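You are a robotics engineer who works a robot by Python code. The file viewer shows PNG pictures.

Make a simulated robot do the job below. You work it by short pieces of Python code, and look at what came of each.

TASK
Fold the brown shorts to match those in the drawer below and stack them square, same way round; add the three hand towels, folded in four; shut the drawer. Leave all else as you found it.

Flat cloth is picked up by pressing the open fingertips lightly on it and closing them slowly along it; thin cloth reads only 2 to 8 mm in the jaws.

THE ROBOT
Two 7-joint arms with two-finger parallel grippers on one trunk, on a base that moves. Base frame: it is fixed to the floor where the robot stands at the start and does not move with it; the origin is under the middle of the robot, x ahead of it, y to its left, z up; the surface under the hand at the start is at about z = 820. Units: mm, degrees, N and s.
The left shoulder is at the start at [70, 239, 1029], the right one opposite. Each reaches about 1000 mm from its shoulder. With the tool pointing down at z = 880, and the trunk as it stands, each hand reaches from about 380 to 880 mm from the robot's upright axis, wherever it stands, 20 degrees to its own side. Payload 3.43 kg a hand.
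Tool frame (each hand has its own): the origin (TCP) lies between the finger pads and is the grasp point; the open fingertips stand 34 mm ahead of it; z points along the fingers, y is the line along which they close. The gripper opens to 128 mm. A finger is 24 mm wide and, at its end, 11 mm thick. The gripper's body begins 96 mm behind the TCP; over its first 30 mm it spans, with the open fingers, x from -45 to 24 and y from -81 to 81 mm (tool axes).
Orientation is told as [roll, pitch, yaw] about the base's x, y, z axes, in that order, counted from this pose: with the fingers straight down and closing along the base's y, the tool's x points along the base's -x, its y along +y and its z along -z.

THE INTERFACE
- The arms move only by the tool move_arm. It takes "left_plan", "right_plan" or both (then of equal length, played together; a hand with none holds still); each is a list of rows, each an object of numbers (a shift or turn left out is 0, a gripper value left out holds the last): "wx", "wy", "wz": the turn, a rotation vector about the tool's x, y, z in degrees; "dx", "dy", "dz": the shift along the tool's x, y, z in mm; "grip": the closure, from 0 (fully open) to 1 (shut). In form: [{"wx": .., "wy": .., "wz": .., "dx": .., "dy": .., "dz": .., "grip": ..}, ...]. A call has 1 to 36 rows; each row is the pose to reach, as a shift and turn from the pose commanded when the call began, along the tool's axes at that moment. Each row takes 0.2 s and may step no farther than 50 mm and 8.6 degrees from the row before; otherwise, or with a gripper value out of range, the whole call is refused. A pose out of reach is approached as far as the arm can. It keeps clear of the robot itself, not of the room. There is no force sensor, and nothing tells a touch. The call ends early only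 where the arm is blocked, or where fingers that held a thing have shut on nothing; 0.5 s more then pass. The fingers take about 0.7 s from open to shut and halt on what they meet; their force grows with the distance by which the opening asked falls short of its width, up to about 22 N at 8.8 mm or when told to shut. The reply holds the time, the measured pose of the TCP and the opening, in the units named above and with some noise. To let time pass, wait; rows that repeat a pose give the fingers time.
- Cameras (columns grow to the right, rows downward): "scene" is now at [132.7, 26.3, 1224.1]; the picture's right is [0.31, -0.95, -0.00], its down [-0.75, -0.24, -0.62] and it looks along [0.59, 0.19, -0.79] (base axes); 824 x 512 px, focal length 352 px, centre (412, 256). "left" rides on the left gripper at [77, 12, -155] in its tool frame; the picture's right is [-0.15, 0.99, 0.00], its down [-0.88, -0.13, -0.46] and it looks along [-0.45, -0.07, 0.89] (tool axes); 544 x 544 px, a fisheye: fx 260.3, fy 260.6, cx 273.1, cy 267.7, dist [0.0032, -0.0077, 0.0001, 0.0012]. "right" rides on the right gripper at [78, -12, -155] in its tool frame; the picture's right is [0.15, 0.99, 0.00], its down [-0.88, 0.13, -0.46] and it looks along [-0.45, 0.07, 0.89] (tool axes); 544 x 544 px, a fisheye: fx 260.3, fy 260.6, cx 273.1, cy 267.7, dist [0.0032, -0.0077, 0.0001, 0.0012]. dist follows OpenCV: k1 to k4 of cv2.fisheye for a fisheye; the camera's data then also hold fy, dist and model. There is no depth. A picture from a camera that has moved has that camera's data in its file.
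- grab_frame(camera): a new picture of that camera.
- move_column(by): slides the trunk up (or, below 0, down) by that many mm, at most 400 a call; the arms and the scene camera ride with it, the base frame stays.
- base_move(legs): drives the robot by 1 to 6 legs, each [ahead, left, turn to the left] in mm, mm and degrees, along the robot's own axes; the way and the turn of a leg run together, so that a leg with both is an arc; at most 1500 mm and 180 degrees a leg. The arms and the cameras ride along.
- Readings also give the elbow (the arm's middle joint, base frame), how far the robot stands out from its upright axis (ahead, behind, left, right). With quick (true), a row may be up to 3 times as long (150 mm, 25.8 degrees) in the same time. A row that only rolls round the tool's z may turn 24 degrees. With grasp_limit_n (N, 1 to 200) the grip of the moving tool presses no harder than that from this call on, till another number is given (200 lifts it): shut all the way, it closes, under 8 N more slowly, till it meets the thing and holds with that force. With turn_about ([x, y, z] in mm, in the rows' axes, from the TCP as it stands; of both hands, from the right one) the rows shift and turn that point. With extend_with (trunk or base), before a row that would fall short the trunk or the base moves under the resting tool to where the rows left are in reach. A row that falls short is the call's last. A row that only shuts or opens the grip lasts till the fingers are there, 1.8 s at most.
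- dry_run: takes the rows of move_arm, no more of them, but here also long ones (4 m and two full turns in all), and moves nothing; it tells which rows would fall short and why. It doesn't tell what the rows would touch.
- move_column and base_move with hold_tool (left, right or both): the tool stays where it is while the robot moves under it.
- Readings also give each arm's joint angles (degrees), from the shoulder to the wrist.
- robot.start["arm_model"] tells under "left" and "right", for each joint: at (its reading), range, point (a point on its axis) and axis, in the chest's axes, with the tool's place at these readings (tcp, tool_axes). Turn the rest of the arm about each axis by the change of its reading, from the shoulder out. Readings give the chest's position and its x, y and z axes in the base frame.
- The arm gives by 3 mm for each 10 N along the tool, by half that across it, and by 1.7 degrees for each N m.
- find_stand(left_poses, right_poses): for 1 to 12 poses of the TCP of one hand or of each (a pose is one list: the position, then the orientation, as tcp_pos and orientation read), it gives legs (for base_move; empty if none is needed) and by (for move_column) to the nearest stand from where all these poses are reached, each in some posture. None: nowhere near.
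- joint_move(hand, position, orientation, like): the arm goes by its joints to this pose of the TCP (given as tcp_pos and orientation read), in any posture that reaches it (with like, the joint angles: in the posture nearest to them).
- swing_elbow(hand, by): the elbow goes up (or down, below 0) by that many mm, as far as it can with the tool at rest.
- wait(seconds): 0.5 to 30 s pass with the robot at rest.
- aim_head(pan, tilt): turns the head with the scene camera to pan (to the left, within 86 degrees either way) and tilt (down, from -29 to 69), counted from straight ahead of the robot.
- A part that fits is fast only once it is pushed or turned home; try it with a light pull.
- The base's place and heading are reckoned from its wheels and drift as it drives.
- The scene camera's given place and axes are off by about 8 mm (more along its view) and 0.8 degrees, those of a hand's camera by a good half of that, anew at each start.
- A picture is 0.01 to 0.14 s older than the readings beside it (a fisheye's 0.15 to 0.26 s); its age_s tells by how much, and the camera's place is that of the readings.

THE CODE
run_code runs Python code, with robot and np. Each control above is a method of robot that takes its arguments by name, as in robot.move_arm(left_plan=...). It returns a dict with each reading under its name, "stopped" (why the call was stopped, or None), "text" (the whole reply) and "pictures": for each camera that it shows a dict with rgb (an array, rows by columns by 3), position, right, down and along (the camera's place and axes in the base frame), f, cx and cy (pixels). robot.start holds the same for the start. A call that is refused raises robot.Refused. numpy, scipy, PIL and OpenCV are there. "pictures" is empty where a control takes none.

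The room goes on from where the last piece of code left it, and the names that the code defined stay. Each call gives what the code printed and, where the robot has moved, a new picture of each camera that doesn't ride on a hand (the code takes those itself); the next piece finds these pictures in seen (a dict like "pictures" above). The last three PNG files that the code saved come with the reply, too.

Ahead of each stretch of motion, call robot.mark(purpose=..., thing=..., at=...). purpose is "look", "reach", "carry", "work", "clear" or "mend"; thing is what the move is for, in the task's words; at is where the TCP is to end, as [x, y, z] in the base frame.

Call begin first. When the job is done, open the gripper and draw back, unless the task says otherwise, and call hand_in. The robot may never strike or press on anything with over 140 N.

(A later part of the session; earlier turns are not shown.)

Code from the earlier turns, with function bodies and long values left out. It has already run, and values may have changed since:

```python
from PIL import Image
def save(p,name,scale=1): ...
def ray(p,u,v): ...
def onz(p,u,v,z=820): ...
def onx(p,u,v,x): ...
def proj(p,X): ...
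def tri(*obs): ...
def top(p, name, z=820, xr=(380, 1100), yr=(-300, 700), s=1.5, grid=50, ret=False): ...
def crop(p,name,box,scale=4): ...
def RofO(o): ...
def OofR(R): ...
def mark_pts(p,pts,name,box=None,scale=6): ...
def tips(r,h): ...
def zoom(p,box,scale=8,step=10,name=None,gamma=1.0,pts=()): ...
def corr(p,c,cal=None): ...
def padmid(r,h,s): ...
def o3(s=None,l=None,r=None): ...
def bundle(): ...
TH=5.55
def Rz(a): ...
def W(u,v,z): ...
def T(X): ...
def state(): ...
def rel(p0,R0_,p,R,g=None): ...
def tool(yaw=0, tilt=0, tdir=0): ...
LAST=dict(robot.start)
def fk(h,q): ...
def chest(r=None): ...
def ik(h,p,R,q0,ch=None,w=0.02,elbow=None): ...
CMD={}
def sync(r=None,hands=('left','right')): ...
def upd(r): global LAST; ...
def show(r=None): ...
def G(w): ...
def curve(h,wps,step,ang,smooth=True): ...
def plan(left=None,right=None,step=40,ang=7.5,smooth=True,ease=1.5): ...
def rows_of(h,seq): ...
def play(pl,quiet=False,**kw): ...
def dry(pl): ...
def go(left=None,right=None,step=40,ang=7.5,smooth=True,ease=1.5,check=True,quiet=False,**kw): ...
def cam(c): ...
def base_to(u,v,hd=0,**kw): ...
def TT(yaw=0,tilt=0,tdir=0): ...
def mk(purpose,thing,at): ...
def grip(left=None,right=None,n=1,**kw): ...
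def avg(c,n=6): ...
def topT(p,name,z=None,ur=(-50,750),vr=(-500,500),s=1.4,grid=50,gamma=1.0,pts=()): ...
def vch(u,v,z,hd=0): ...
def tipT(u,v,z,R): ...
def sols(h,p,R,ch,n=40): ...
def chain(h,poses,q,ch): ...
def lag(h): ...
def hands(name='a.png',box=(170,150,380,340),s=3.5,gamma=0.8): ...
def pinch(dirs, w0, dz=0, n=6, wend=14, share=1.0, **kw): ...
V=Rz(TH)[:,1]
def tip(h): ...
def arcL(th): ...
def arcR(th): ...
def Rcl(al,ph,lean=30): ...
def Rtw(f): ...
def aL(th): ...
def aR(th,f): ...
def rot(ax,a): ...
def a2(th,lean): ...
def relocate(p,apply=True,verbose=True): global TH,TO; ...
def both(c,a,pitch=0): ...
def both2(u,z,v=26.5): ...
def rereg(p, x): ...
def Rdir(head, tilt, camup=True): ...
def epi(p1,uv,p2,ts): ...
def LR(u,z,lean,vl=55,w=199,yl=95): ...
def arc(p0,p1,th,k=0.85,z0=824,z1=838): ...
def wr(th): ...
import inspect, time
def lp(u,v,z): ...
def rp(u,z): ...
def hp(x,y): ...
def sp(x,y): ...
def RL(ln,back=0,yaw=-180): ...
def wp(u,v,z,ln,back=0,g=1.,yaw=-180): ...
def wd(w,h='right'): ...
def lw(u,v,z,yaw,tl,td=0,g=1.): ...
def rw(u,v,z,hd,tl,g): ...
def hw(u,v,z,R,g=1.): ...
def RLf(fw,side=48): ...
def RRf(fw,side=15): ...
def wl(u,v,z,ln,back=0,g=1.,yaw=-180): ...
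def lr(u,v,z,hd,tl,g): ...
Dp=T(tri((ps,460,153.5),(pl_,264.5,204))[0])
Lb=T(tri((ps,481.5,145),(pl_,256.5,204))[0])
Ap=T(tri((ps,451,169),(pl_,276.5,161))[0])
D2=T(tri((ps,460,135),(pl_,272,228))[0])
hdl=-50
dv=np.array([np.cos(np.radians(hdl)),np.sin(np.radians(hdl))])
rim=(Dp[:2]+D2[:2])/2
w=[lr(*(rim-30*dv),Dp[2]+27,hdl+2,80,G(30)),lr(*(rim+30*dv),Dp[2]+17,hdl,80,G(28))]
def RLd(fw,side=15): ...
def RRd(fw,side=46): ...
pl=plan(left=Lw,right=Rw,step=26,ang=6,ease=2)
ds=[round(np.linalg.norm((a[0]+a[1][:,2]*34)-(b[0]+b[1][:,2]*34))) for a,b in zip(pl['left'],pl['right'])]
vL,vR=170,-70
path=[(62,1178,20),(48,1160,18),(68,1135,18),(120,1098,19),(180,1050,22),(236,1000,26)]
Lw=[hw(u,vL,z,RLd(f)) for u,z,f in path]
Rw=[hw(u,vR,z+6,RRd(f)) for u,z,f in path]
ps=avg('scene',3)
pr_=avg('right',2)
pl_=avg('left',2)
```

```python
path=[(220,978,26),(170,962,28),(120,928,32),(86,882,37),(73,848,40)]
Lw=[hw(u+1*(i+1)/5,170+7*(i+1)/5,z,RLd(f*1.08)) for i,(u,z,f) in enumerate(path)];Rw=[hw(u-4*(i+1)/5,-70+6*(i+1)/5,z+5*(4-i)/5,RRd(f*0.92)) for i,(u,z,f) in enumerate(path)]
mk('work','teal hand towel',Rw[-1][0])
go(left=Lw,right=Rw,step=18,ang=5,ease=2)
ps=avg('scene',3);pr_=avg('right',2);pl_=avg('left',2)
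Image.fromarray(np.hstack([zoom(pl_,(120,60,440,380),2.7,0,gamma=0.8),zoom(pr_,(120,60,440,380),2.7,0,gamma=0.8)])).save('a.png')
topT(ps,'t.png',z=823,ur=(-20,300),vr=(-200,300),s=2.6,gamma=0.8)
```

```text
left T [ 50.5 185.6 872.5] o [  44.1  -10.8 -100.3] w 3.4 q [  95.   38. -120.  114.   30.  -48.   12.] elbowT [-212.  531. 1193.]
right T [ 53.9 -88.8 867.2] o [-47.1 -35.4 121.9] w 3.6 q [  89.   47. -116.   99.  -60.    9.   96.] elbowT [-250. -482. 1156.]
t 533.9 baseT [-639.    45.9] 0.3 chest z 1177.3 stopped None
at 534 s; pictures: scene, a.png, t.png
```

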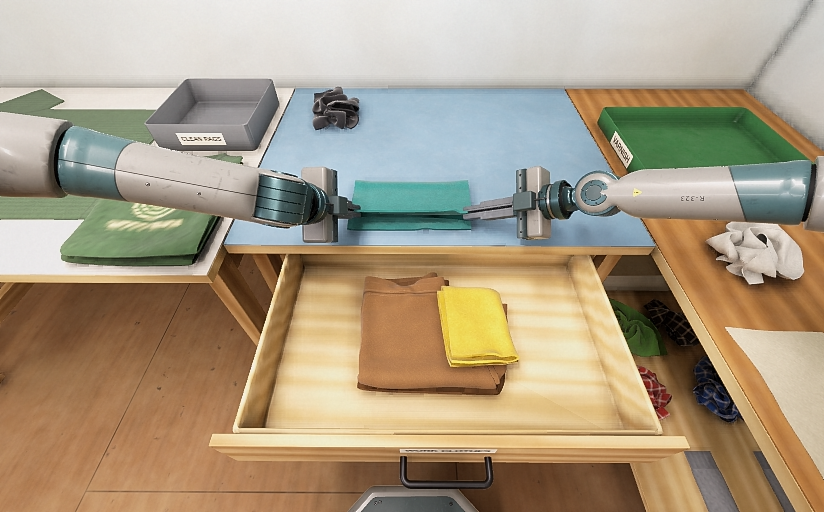

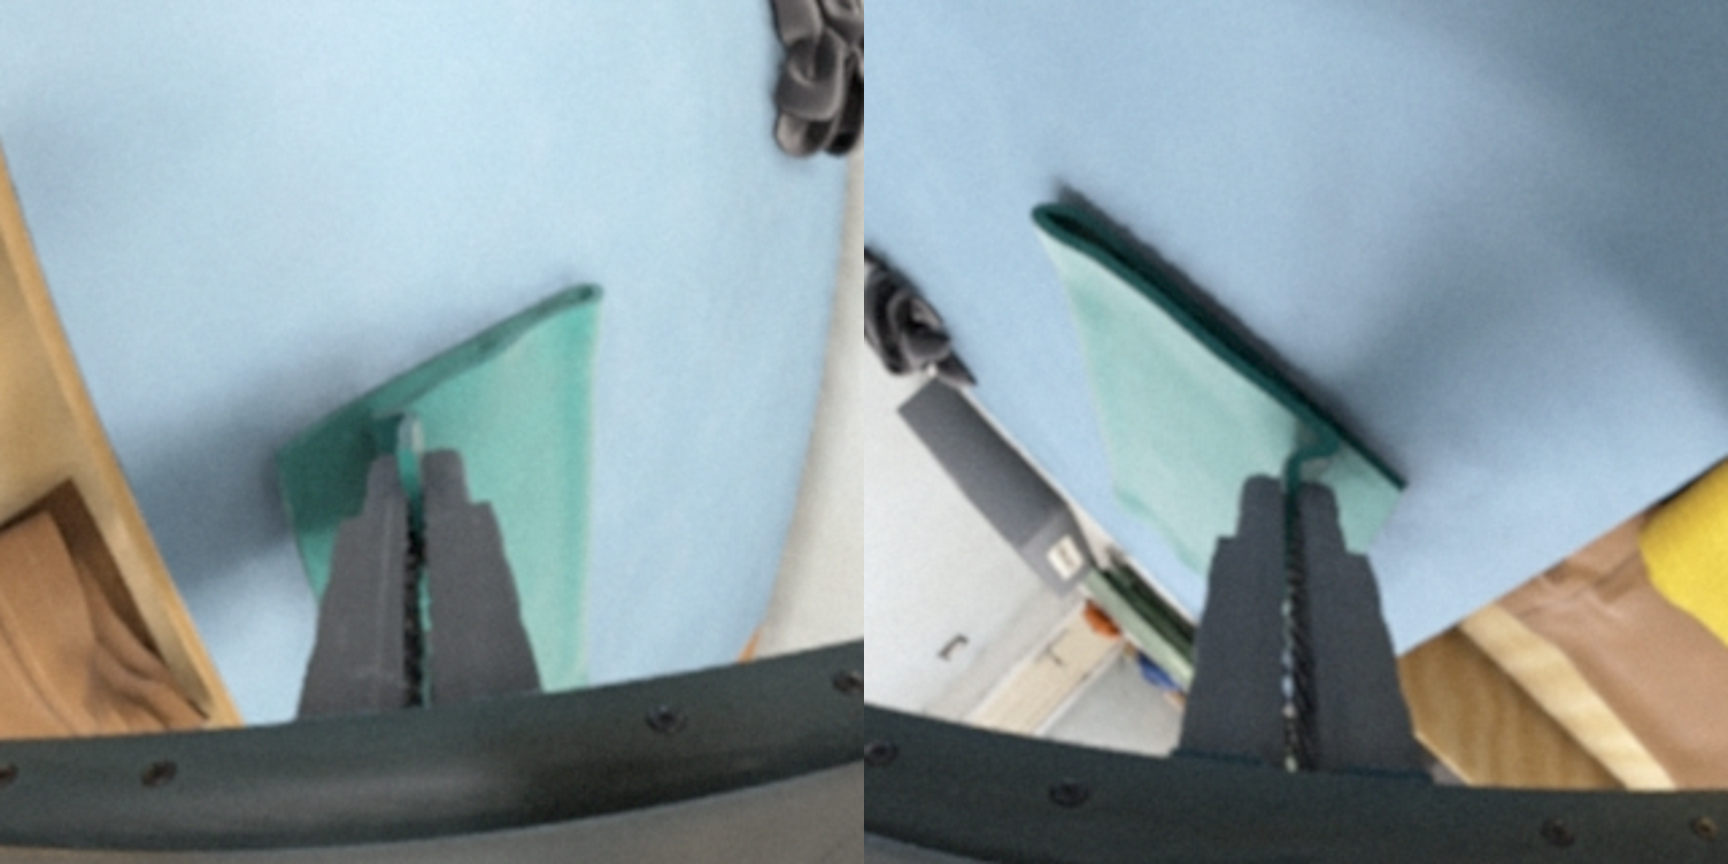

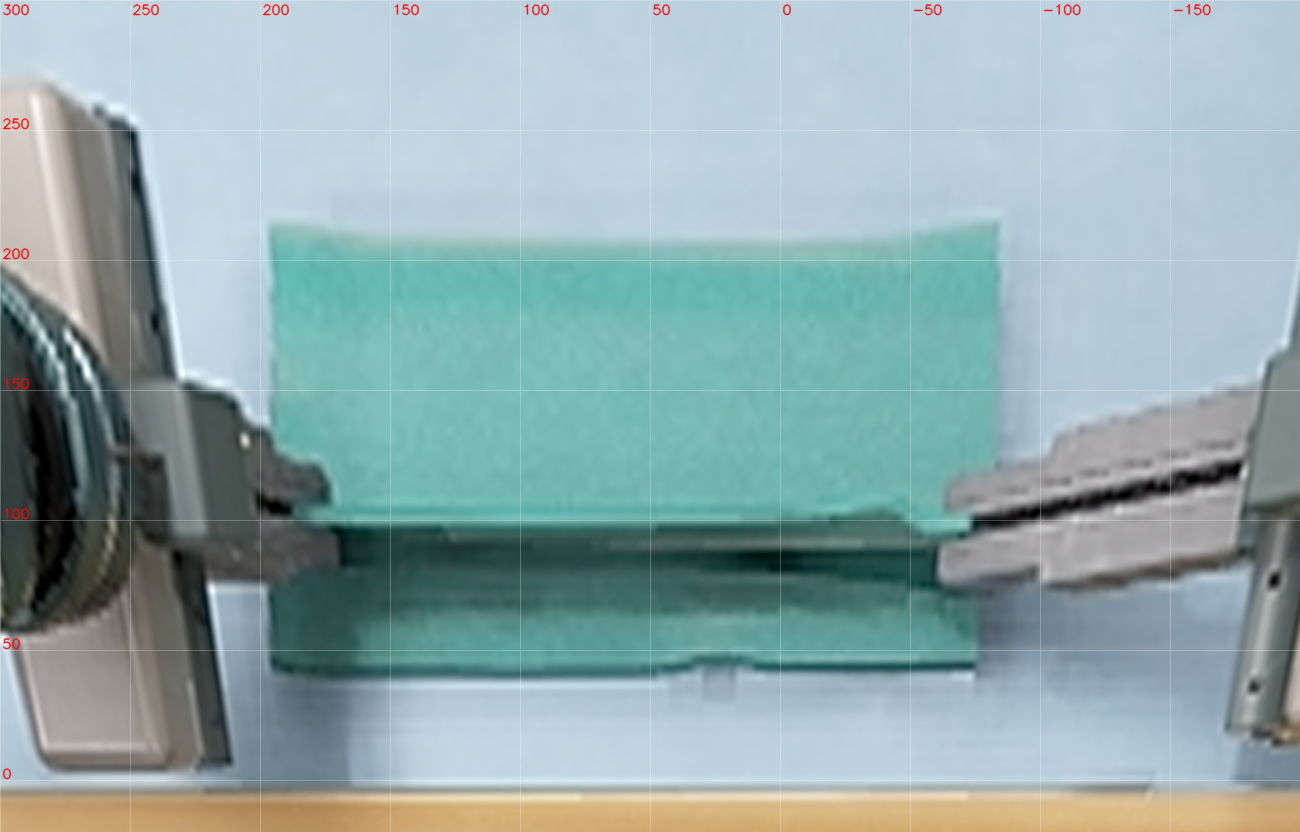

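```python
for nm,p,f,t in [('R',pr_,(183.3,138.9),(321,240.4)),('L',pl_,(342.6,168),(223,228))]:
    a=T(onz(p,*f,829));b=T(onz(p,*t,823));print(nm,a,b,a[0]-b[0])
for nm,uv,p,q in [('R',(215,-83),pr_,(183.3,138.9)),('L',(215,196),pl_,(342.6,168))]:
    s=proj(ps,W(*uv,823));X,e=tri((ps,*s),(p,*q));print(nm,T(X),e)
```

```text
R [206.3 -74.6 829. ] [ 45.5 -81.4 823. ] 160.83959863429547
L [200.9 191.9 829. ] [ 44.8 196.8 823. ] 156.07207749380757
R [201.5 -80.4 832.4] [0.9, 0.9]
L [200.7 192.9 831.5] [2.1, 2.1]
at 534 s; pictures: none, as the robot has not moved
```

```python
import time
p=cam('scene'); pl=cam('left'); pr=cam('right')
from PIL import Image
Image.fromarray(p['rgb']).resize((1648,1024),Image.LANCZOS).save('s.png')
Image.fromarray(np.hstack([pl['rgb'],pr['rgb']])).resize((1632,816),Image.LANCZOS).save('h.png')
show()
```

```text
left T [ 50.5 185.6 872.5] o [  44.1  -10.8 -100.3] w 3.4 q [  95.   38. -120.  114.   30.  -48.   12.] elbowT [-212.  531. 1193.]
right T [ 53.9 -88.8 867.2] o [-47.1 -35.4 121.9] w 3.6 q [  89.   47. -116.   99.  -60.    9.   96.] elbowT [-250. -482. 1156.]
t 533.9 baseT [-639.    45.9] 0.3 chest z 1177.3 stopped None
at 534 s; pictures: s.png, h.png
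```

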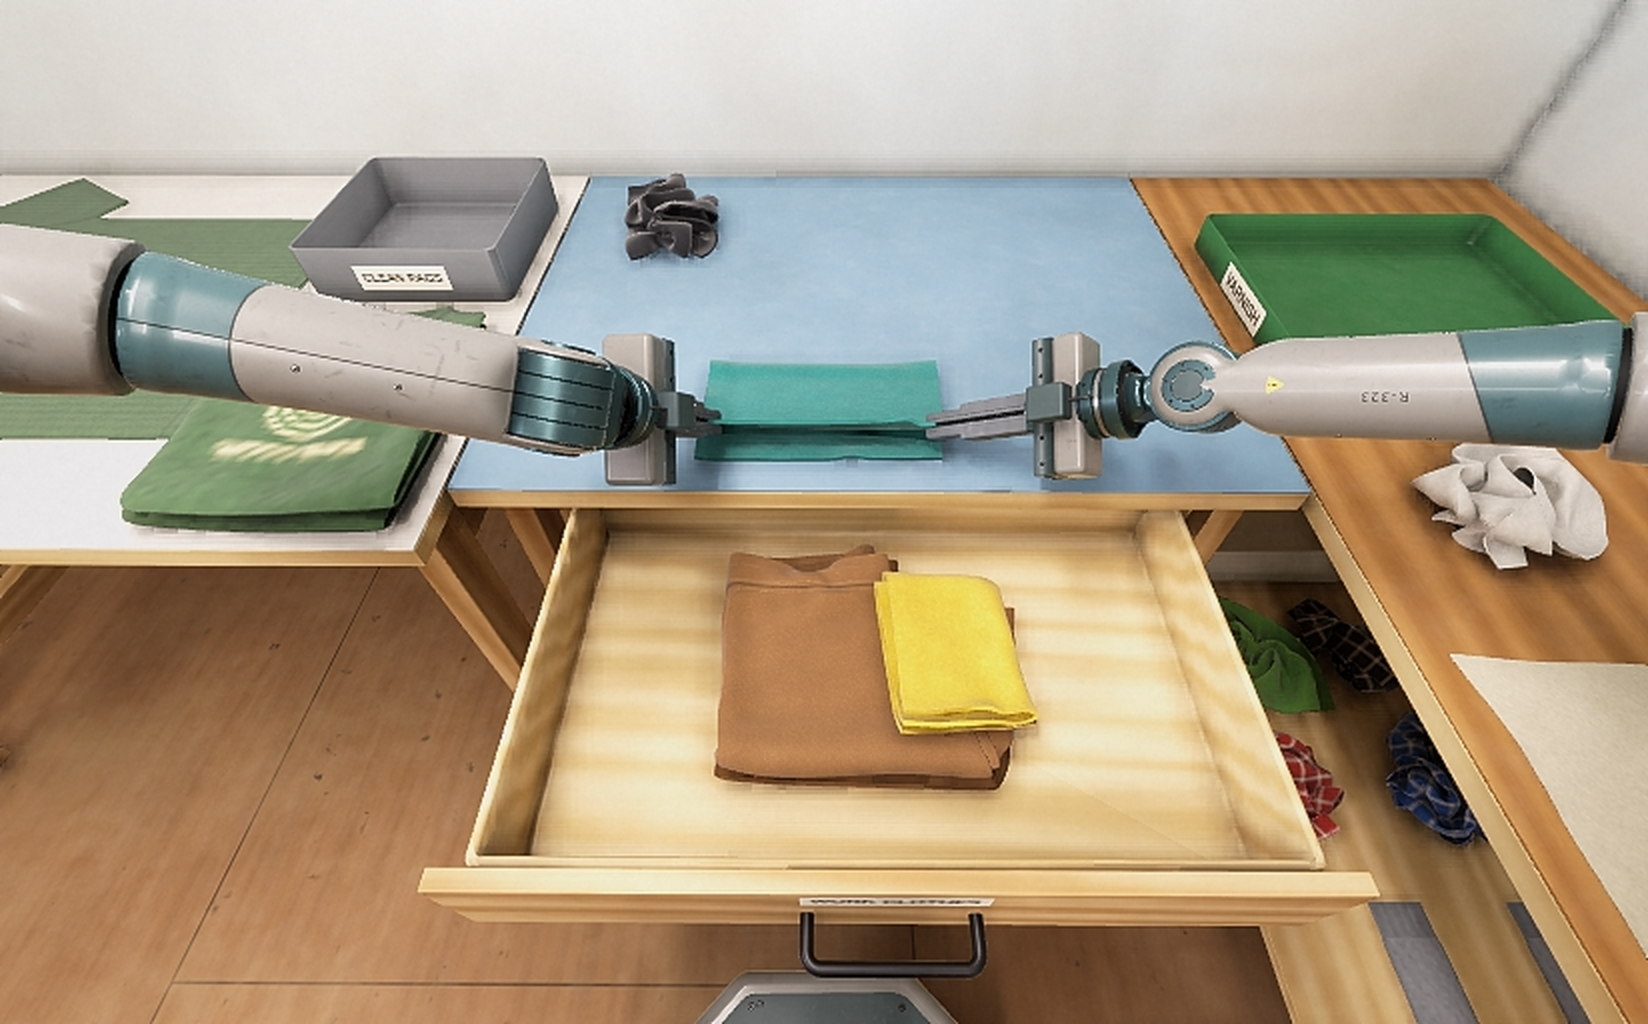

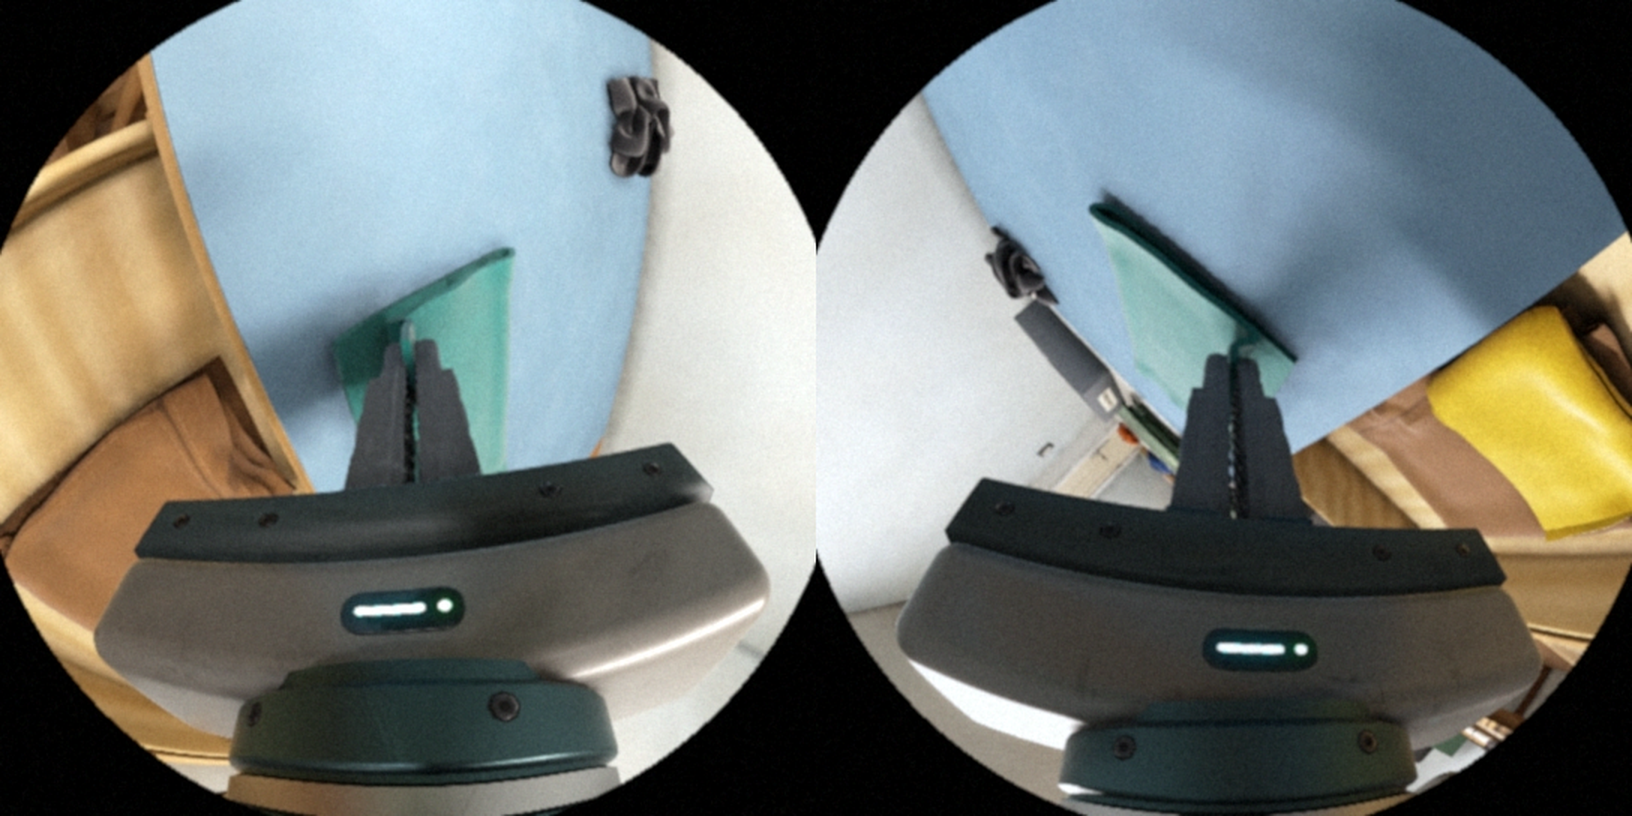

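```python
p=avg('scene',4); pl=avg('left',4); pr=avg('right',4)
zoom(p,(325,165,495,245),scale=9,name='z1.png',gamma=0.8)
a=zoom(pl,(205,150,365,300),scale=5,gamma=0.7); b=zoom(pr,(170,120,340,290),scale=750/170,gamma=0.7)
Image.fromarray(np.hstack([a[:749],b[:749]])).save('z2.png')
for h in('left','right'): print(h,T(CMD[h][0]+CMD[h][1][:,2]*34).round(1))
```

```text
left [ 74. 177. 848.]
right [ 69. -64. 848.]
at 534 s; pictures: z1.png, z2.png
```

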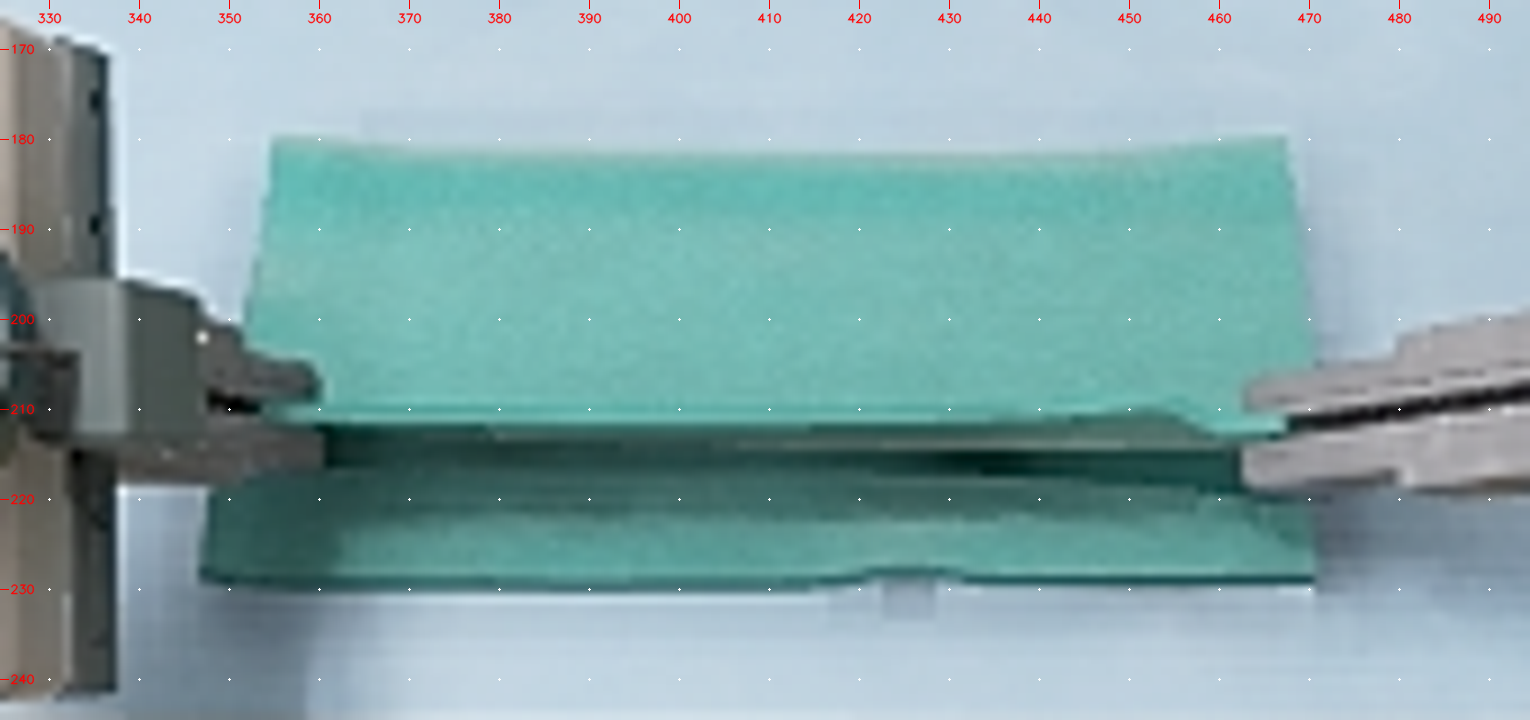

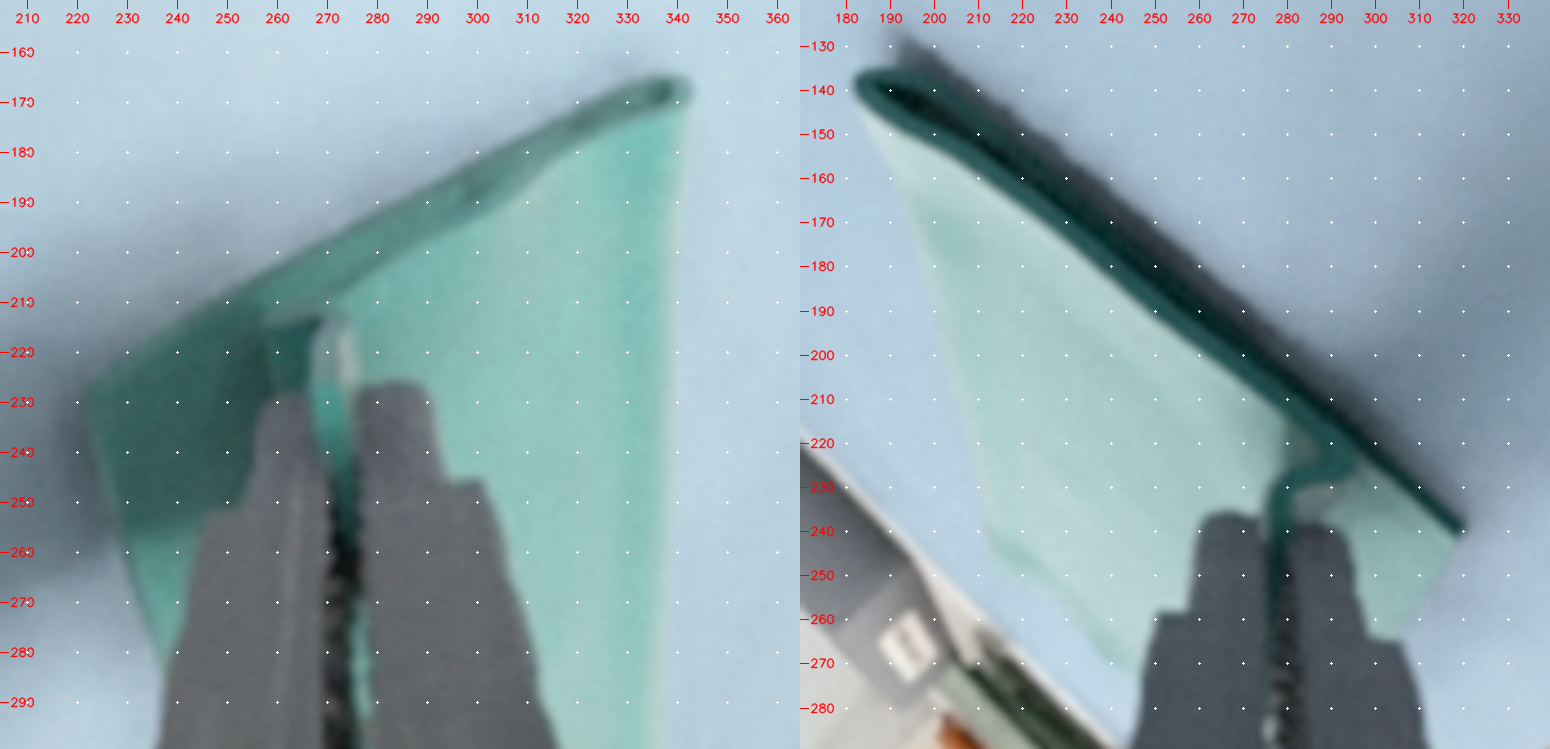

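```python
for nm,o in dict(Lcorner=[(p,354,210.3),(pl,272,213)],Lfold=[(p,354.8,180),(pl,343,168)],Rfold=[(p,467.3,180),(pr,182,138)],Lhem=[(p,346.7,229),(pl,222.5,227)],Rhem=[(p,470.5,229),(pr,320,240)]).items():
    X,e=tri(*o);print(nm,T(X).round(1),e)
for nm,(c,x,y,z) in dict(Lfold=(pl,343,168,828),Lhem=(pl,222.5,227,823),LS=(pl,258,213,832),Rfold=(pr,182,138,828),Rhem=(pr,320,240,823),RS=(pr,294,223,832)).items(): print(nm,T(onz(c,x,y,z)).round(1))
for h,c,pts in(('left',pl,[(272,213),(272,226),(272,245)]),('right',pr,[(278,232),(278,250),(278,275)])):
    P,R,g=CMD[h]
    for x,y in pts:
        o,d=ray(c,x,y); print(h,(x,y),'ray in tool', (R.T@(o-P)).round(0),(R.T@d).round(2))
```

```text
Lcorner [ 94.6 185.3 827.1] [2.4, 2.4]
Lfold [198.6 193.6 832.4] [1.3, 1.3]
Rfold [201.7 -81.6 832.3] [0.1, 0.1]
Lhem [ 45.7 196.3 820.3] [0.3, 0.3]
Rhem [ 46.6 -75.4 820.2] [0.0, 0.0]
Lfold [203.3 190.9 828. ]
Lhem [ 44.6 197.8 823. ]
LS [ 73.2 197.8 832. ]
Rfold [210.6 -72.2 828. ]
Rhem [ 46.3 -80.7 823. ]
RS [ 67.7 -91.1 832. ]
left (272, 213) ray in tool [  73.    9. -158.] [-0.2 -0.   1. ]
left (272, 226) ray in tool [  73.    9. -158.] [-0.3 -0.1  0.9]
left (272, 245) ray in tool [  73.    9. -158.] [-0.4 -0.1  0.9]
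right (278, 232) ray in tool [  82.  -13. -156.] [-0.3  0.1  0.9]
right (278, 250) ray in tool [  82.  -13. -156.] [-0.4  0.1  0.9]
right (278, 275) ray in tool [  82.  -13. -156.] [-0.5  0.1  0.9]
at 534 s; pictures: none, as the robot has not moved
```

```python
mk('mend','hand towel (teal): lift the top layer to re-lay the fold',W(222,177,1018))
L=[hw(88,177,892,RLd(38)),hw(128,177,945,RLd(26)),hw(180,177,977,RLd(12)),hw(224,177,983,RLd(2))]
R_=[hw(85,-64,892,RRd(33)),hw(126,-64,945,RRd(22)),hw(180,-64,977,RRd(10)),hw(224,-64,983,RRd(0))]
print([wd(w,'left') for w in L],[wd(w) for w in R_])
go(left=L,right=R_,step=25)
time.sleep(1)
p=avg('scene',3); pl=avg('left',3); pr=avg('right',3)
zoom(p,(315,105,505,245),scale=7,name='z1.png',gamma=0.8)
a=zoom(pl,(150,100,400,350),scale=3,gamma=0.7); b=zoom(pr,(150,100,400,350),scale=3,gamma=0.7)
Image.fromarray(np.hstack([a,b])).save('z2.png')
```

```text
[508, 584, 697, 786] [575, 633, 720, 796]
DRY: left hand would fall short: row 12 (row 12: the arm is stretched; short by 9.0 mm and 2.0 degrees; no clear posture reaches the last pose from here; it does with the base 100.0 mm ahead and 0.0 to the left; it does with the tool turned by [23.0, -19.0, 6.0] degrees about the base axes; with extend_with the robot looks for a place from which the rows are in reach)
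right hand would fall short: row 12 (row 12: the arm is stretched; short by 13.0 mm and 3.0 degrees; no clear posture reaches the last pose from here; it does with the base 100.0 mm ahead and 0.0 to the left; it does with the tool turned by [2.0, -21.0, -22.0] degrees about the base axes; with extend_with the robot looks for a place from which the rows are in reach)
Traceback (most recent call last):
  File "code167", line 6, in <module>
    go(left=L,right=R_,step=25)
    ~~^^^^^^^^^^^^^^^^^^^^^^^^^
  File "code10", line 84, in go
    if check and not dry(pl): raise RuntimeError('out of reach')
                              ^^^^^^^^^^^^^^^^^^^^^^^^^^^^^^^^^^
RuntimeError: out of reach
at 534 s; pictures: scene
```

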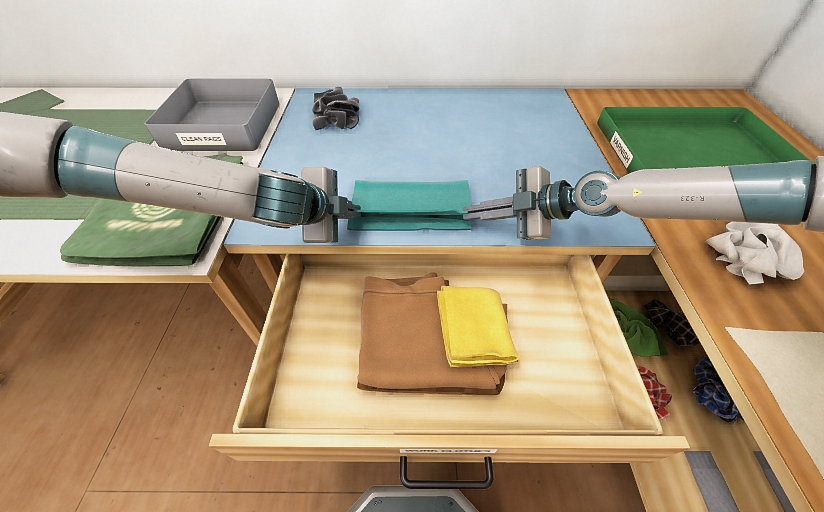

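```python
L=[hw(88,177,892,RLd(39)),hw(128,177,945,RLd(32)),hw(180,177,977,RLd(25)),hw(222,177,982,RLd(20))]
R_=[hw(85,-64,892,RRd(34)),hw(126,-64,945,RRd(29)),hw(180,-64,977,RRd(24)),hw(222,-64,982,RRd(20))]
print([wd(w,'left') for w in L],[wd(w) for w in R_])
go(left=L,right=R_,step=25)
time.sleep(1)
p=avg('scene',3); pl=avg('left',3); pr=avg('right',3)
zoom(p,(315,105,505,245),scale=7,name='z1.png',gamma=0.8)
a=zoom(pl,(150,100,400,350),scale=3,gamma=0.7); b=zoom(pr,(150,100,400,350),scale=3,gamma=0.7)
Image.fromarray(np.hstack([a,b])).save('z2.png')
```

```text
[505, 561, 640, 703] [573, 614, 678, 731]
left T [ 209.6  185.8 1013.6] o [ 21.1 -14.  -95.5] w 3.1 q [ 104.   21. -111.   61.  110.  -57.  -57.] elbowT [-167.  418. 1265.]
right T [ 213.1  -88.1 1004.1] o [-27.6 -42.5 109.5] w 3.6 q [  93.   28. -101.   52.  -39.   55.   89.] elbowT [-170. -360. 1192.]
t 536.8 baseT [-639.    45.9] 0.3 chest z 1177.3 stopped None
at 537 s; pictures: scene, z1.png, z2.png
```

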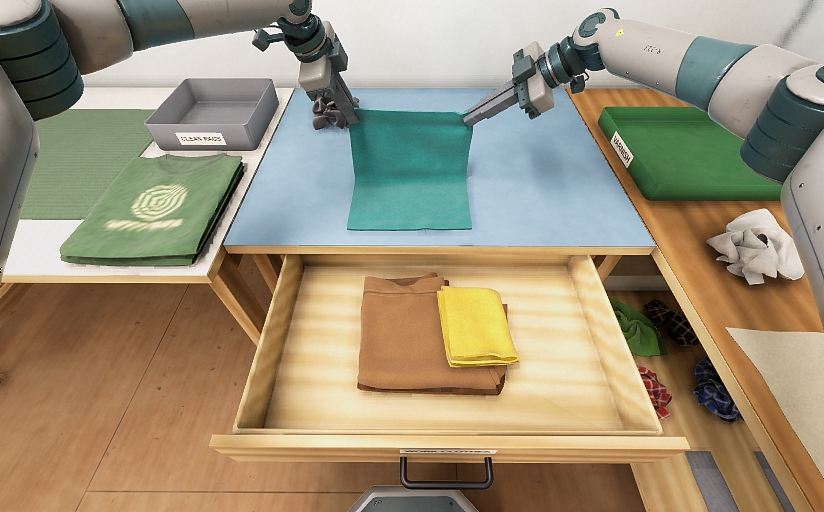

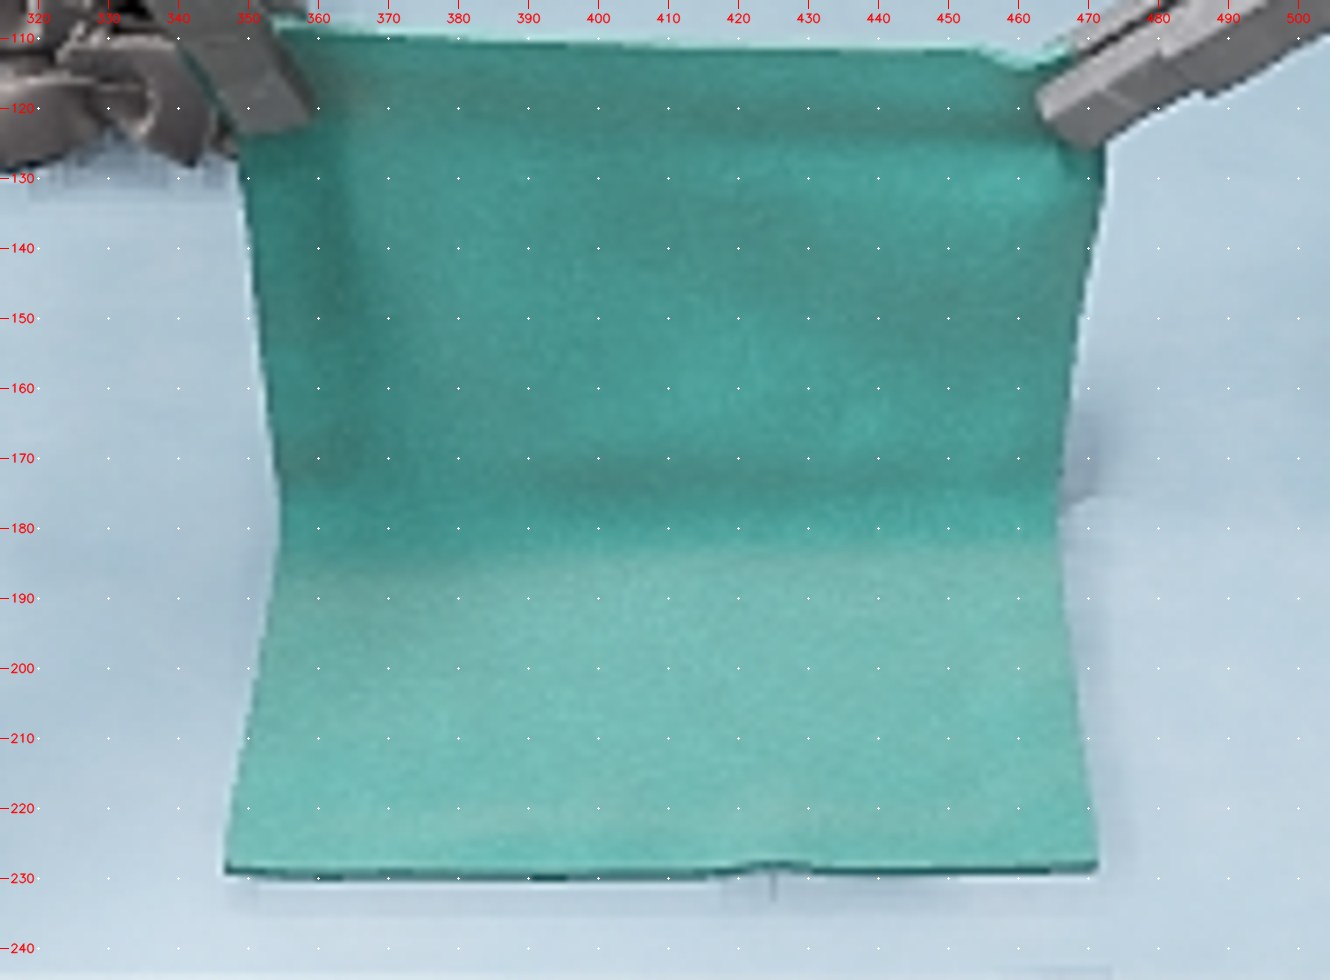

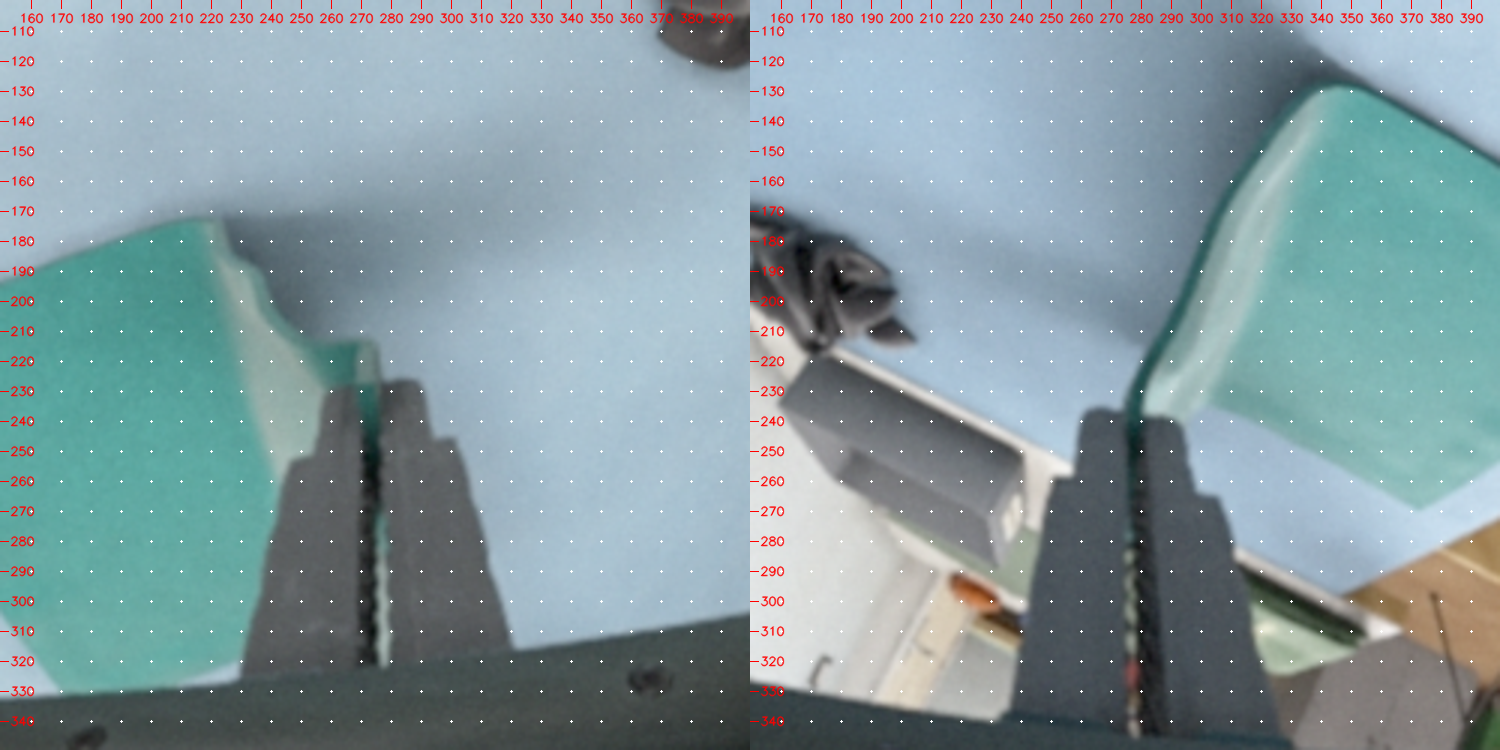

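```python
def onv(c,x,y,v):
    o,d=ray(c,x,y);oT=T(o);dT=T(o+d)-oT;return oT+dT*(v-oT[1])/dT[1]
def onu(c,x,y,u):
    o,d=ray(c,x,y);oT=T(o);dT=T(o+d)-oT;return oT+dT*(u-oT[0])/dT[0]
print('top hem',[onu(p,x,y,214).round(0) for x,y in((358,109),(410,111.3),(450,111.8),(466,112))])
print('tips px',[proj(p,CMD[h][0]+CMD[h][1][:,2]*34).round(1) for h in CMD])
print('hem',[T(onz(p,x,y,823)).round(1) for x,y in((346.7,229),(400,229.6),(471.2,228.6))])
print('R edge',[onv(pr,x,y,-80).round(0) for x,y in((399,155),(370,137),(350,127),(340,128),(330,136),(318,152),(308,168),(298,190),(287,210),(279,228))])
print('L edge',[onv(pl,x,y,194).round(0) for x,y in((150,194),(190,178),(212,172),(223,173),(228,183),(236,190),(243,206),(253,214),(272,213))])
```

```text
top hem [array([ 214.,  166., 1006.]), array([ 214.,   58., 1001.]), array([ 214.,  -26., 1000.]), array([ 214.,  -60., 1000.])]
tips px [array([354.9, 118. ]), array([466.5, 118.1])]
hem [array([ 43. , 195.4, 823. ]), array([ 41.6,  79. , 823. ]), array([ 45.2, -76.3, 823. ])]
R edge [array([152., -80., 827.]), array([188., -80., 824.]), array([211., -80., 825.]), array([220., -80., 834.]), array([225., -80., 853.]), array([227., -80., 882.]), array([228., -80., 905.]), array([226., -80., 932.]), array([226., -80., 953.]), array([225., -80., 971.])]
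L edge [array([122., 194., 824.]), array([175., 194., 820.]), array([204., 194., 825.]), array([214., 194., 842.]), array([212., 194., 879.]), array([214., 194., 904.]), array([210., 194., 942.]), array([213., 194., 961.]), array([226., 194., 969.])]
at 537 s; pictures: none, as the robot has not moved
```

```python
mk('work','hand towel (teal): first fold',W(105,185,925))
L=[hw(178,177,950,RLd(26)),hw(140,177,909,RLd(33)),hw(116,177,886,RLd(37))]
R_=[hw(177,-64,950,RRd(24)),hw(138,-64,909,RRd(29)),hw(113,-64,886,RRd(32))]
go(left=L,right=R_,step=18)
time.sleep(0.6)
p=avg('scene',3); pl=avg('left',3); pr=avg('right',3)
zoom(p,(325,155,495,245),scale=8,name='z1.png',gamma=0.8)
a=zoom(pl,(150,100,400,350),scale=3,gamma=0.7); b=zoom(pr,(150,100,400,350),scale=3,gamma=0.7)
Image.fromarray(np.hstack([a,b])).save('z2.png')
```

```text
left T [ 95.5 185.2 913.2] o [ 37.9 -11.9 -99.2] w 3.1 q [ 104.   34. -123.  104.   54.  -39.   -2.] elbowT [-203.  505. 1250.]
right T [ 99.  -88.4 906.5] o [-41.7 -37.7 118.5] w 3.6 q [  90.   44. -109.   90.  -53.   22.   93.] elbowT [-234. -464. 1163.]
t 540.2 baseT [-639.    45.9] 0.3 chest z 1177.1 stopped None
at 540 s; pictures: scene, z1.png, z2.png
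```

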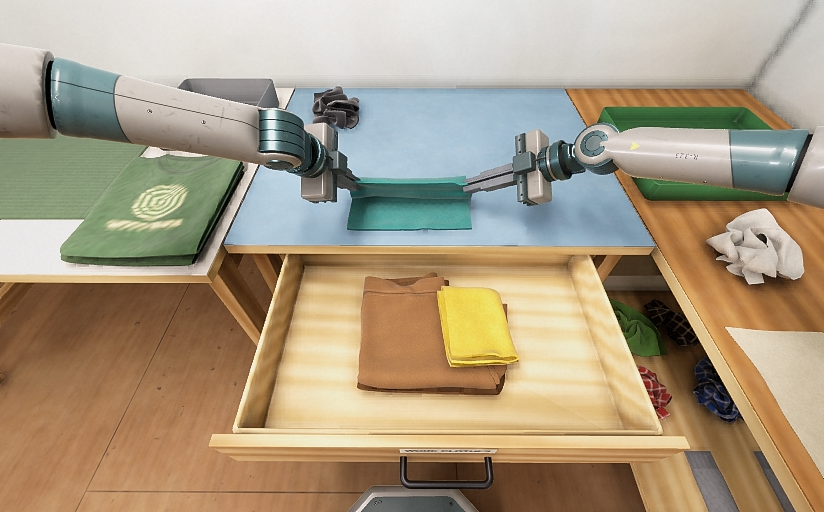

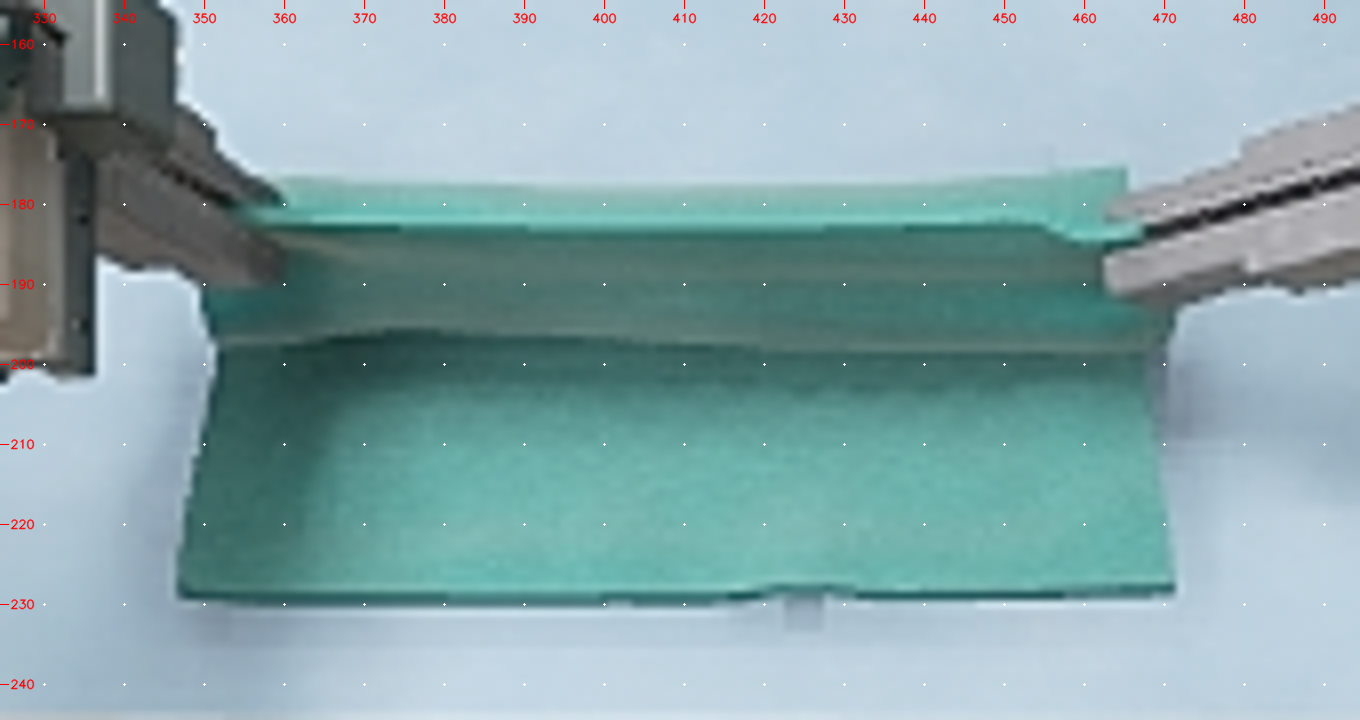

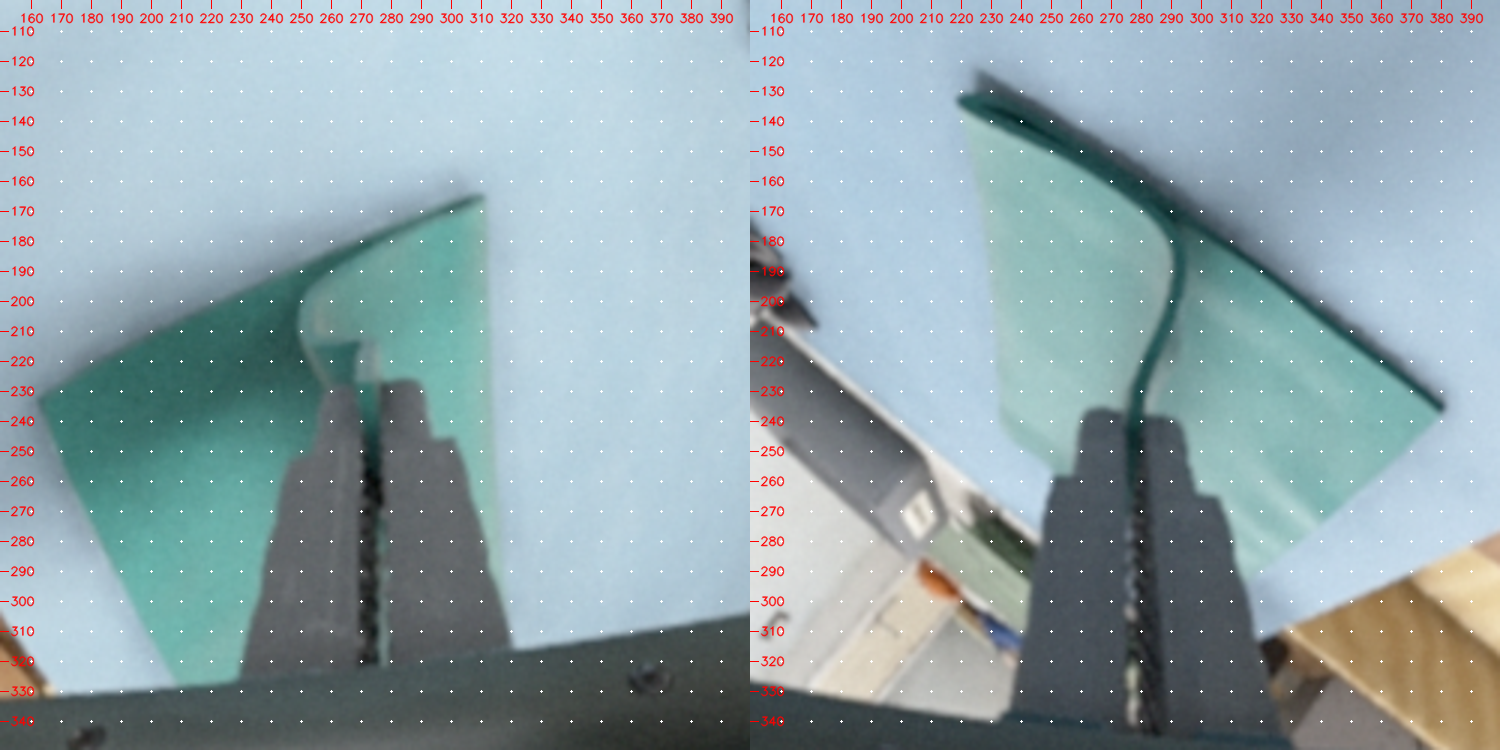

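```python
X,e=tri((p,465.3,175.6),(pr,218.5,133));print('Rfold',T(X).round(1),e)
print('fold scene',[T(onz(p,x,y,832)).round(1) for x,y in((360,176.5),(410,177.8),(465,175.6))])
print('L',T(onz(pl,311.5,165.5,829)).round(1),T(onz(pl,162.5,234,823)).round(1))
print('R edge',[onv(pr,x,y,-80).round(0) for x,y in((219,133),(240,144),(270,160),(287,173),(292,188),(289,205),(281,225),(381,236))])
```

```text
Rfold [222.3 -78.7 830.6] [0.9, 0.9]
fold scene [array([214.7, 182.7, 832. ]), array([209.9,  58.8, 832. ]), array([219. , -77.5, 832. ])]
L [216.6 195.1 829. ] [ 45.6 194.5 823. ]
R edge [array([221., -80., 832.]), array([196., -80., 831.]), array([164., -80., 828.]), array([144., -80., 830.]), array([132., -80., 839.]), array([124., -80., 854.]), array([118., -80., 873.]), array([ 49., -80., 824.])]
at 540 s; pictures: none, as the robot has not moved
```

```python
mk('work','hand towel (teal): first fold',W(50,185,870))
L=[hw(92,177,863,RLd(41)),hw(72,177,846,RLd(44))]
R_=[hw(91,-64,863,RRd(36)),hw(72,-64,847,RRd(39))]
go(left=L,right=R_,step=16,quiet=True)
mk('clear','hand towel (teal)',W(10,235,930))
L=[hw(68,178,847,RLd(44),G(22)),hw(52,188,853,RLd(44),G(32)),hw(34,215,880,RLd(40),G(36)),hw(25,235,935,RLd(30),G(44))]
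R_=[hw(68,-66,848,RRd(39),G(22)),hw(55,-82,856,RRd(39),G(30)),hw(38,-120,885,RRd(38),G(34)),hw(20,-260,960,RRd(35),G(34))]
go(left=L,right=R_,step=25)
time.sleep(0.6)
p=avg('scene',3)
zoom(p,(325,155,495,245),scale=8,name='z1.png',gamma=0.8)
topT(p,'t.png',z=826,ur=(0,280),vr=(-150,260),s=3,gamma=0.8);
```

```text
left T [  8.  243.7 963.6] o [ 30.9 -13.1 -97.5] w 43.2 q [ 114.   45. -125.  118.   68.  -43.  -11.] elbowT [-268.  577. 1290.]
right T [   5.4 -285.   980.1] o [-45.1 -36.  120.6] w 34.8 q [  93.   72. -104.  101.  -46.   38.   78.] elbowT [-398. -586. 1179.]
t 545.2 baseT [-639.    45.9] 0.3 chest z 1177.5 stopped None
at 545 s; pictures: scene, z1.png, t.png
```

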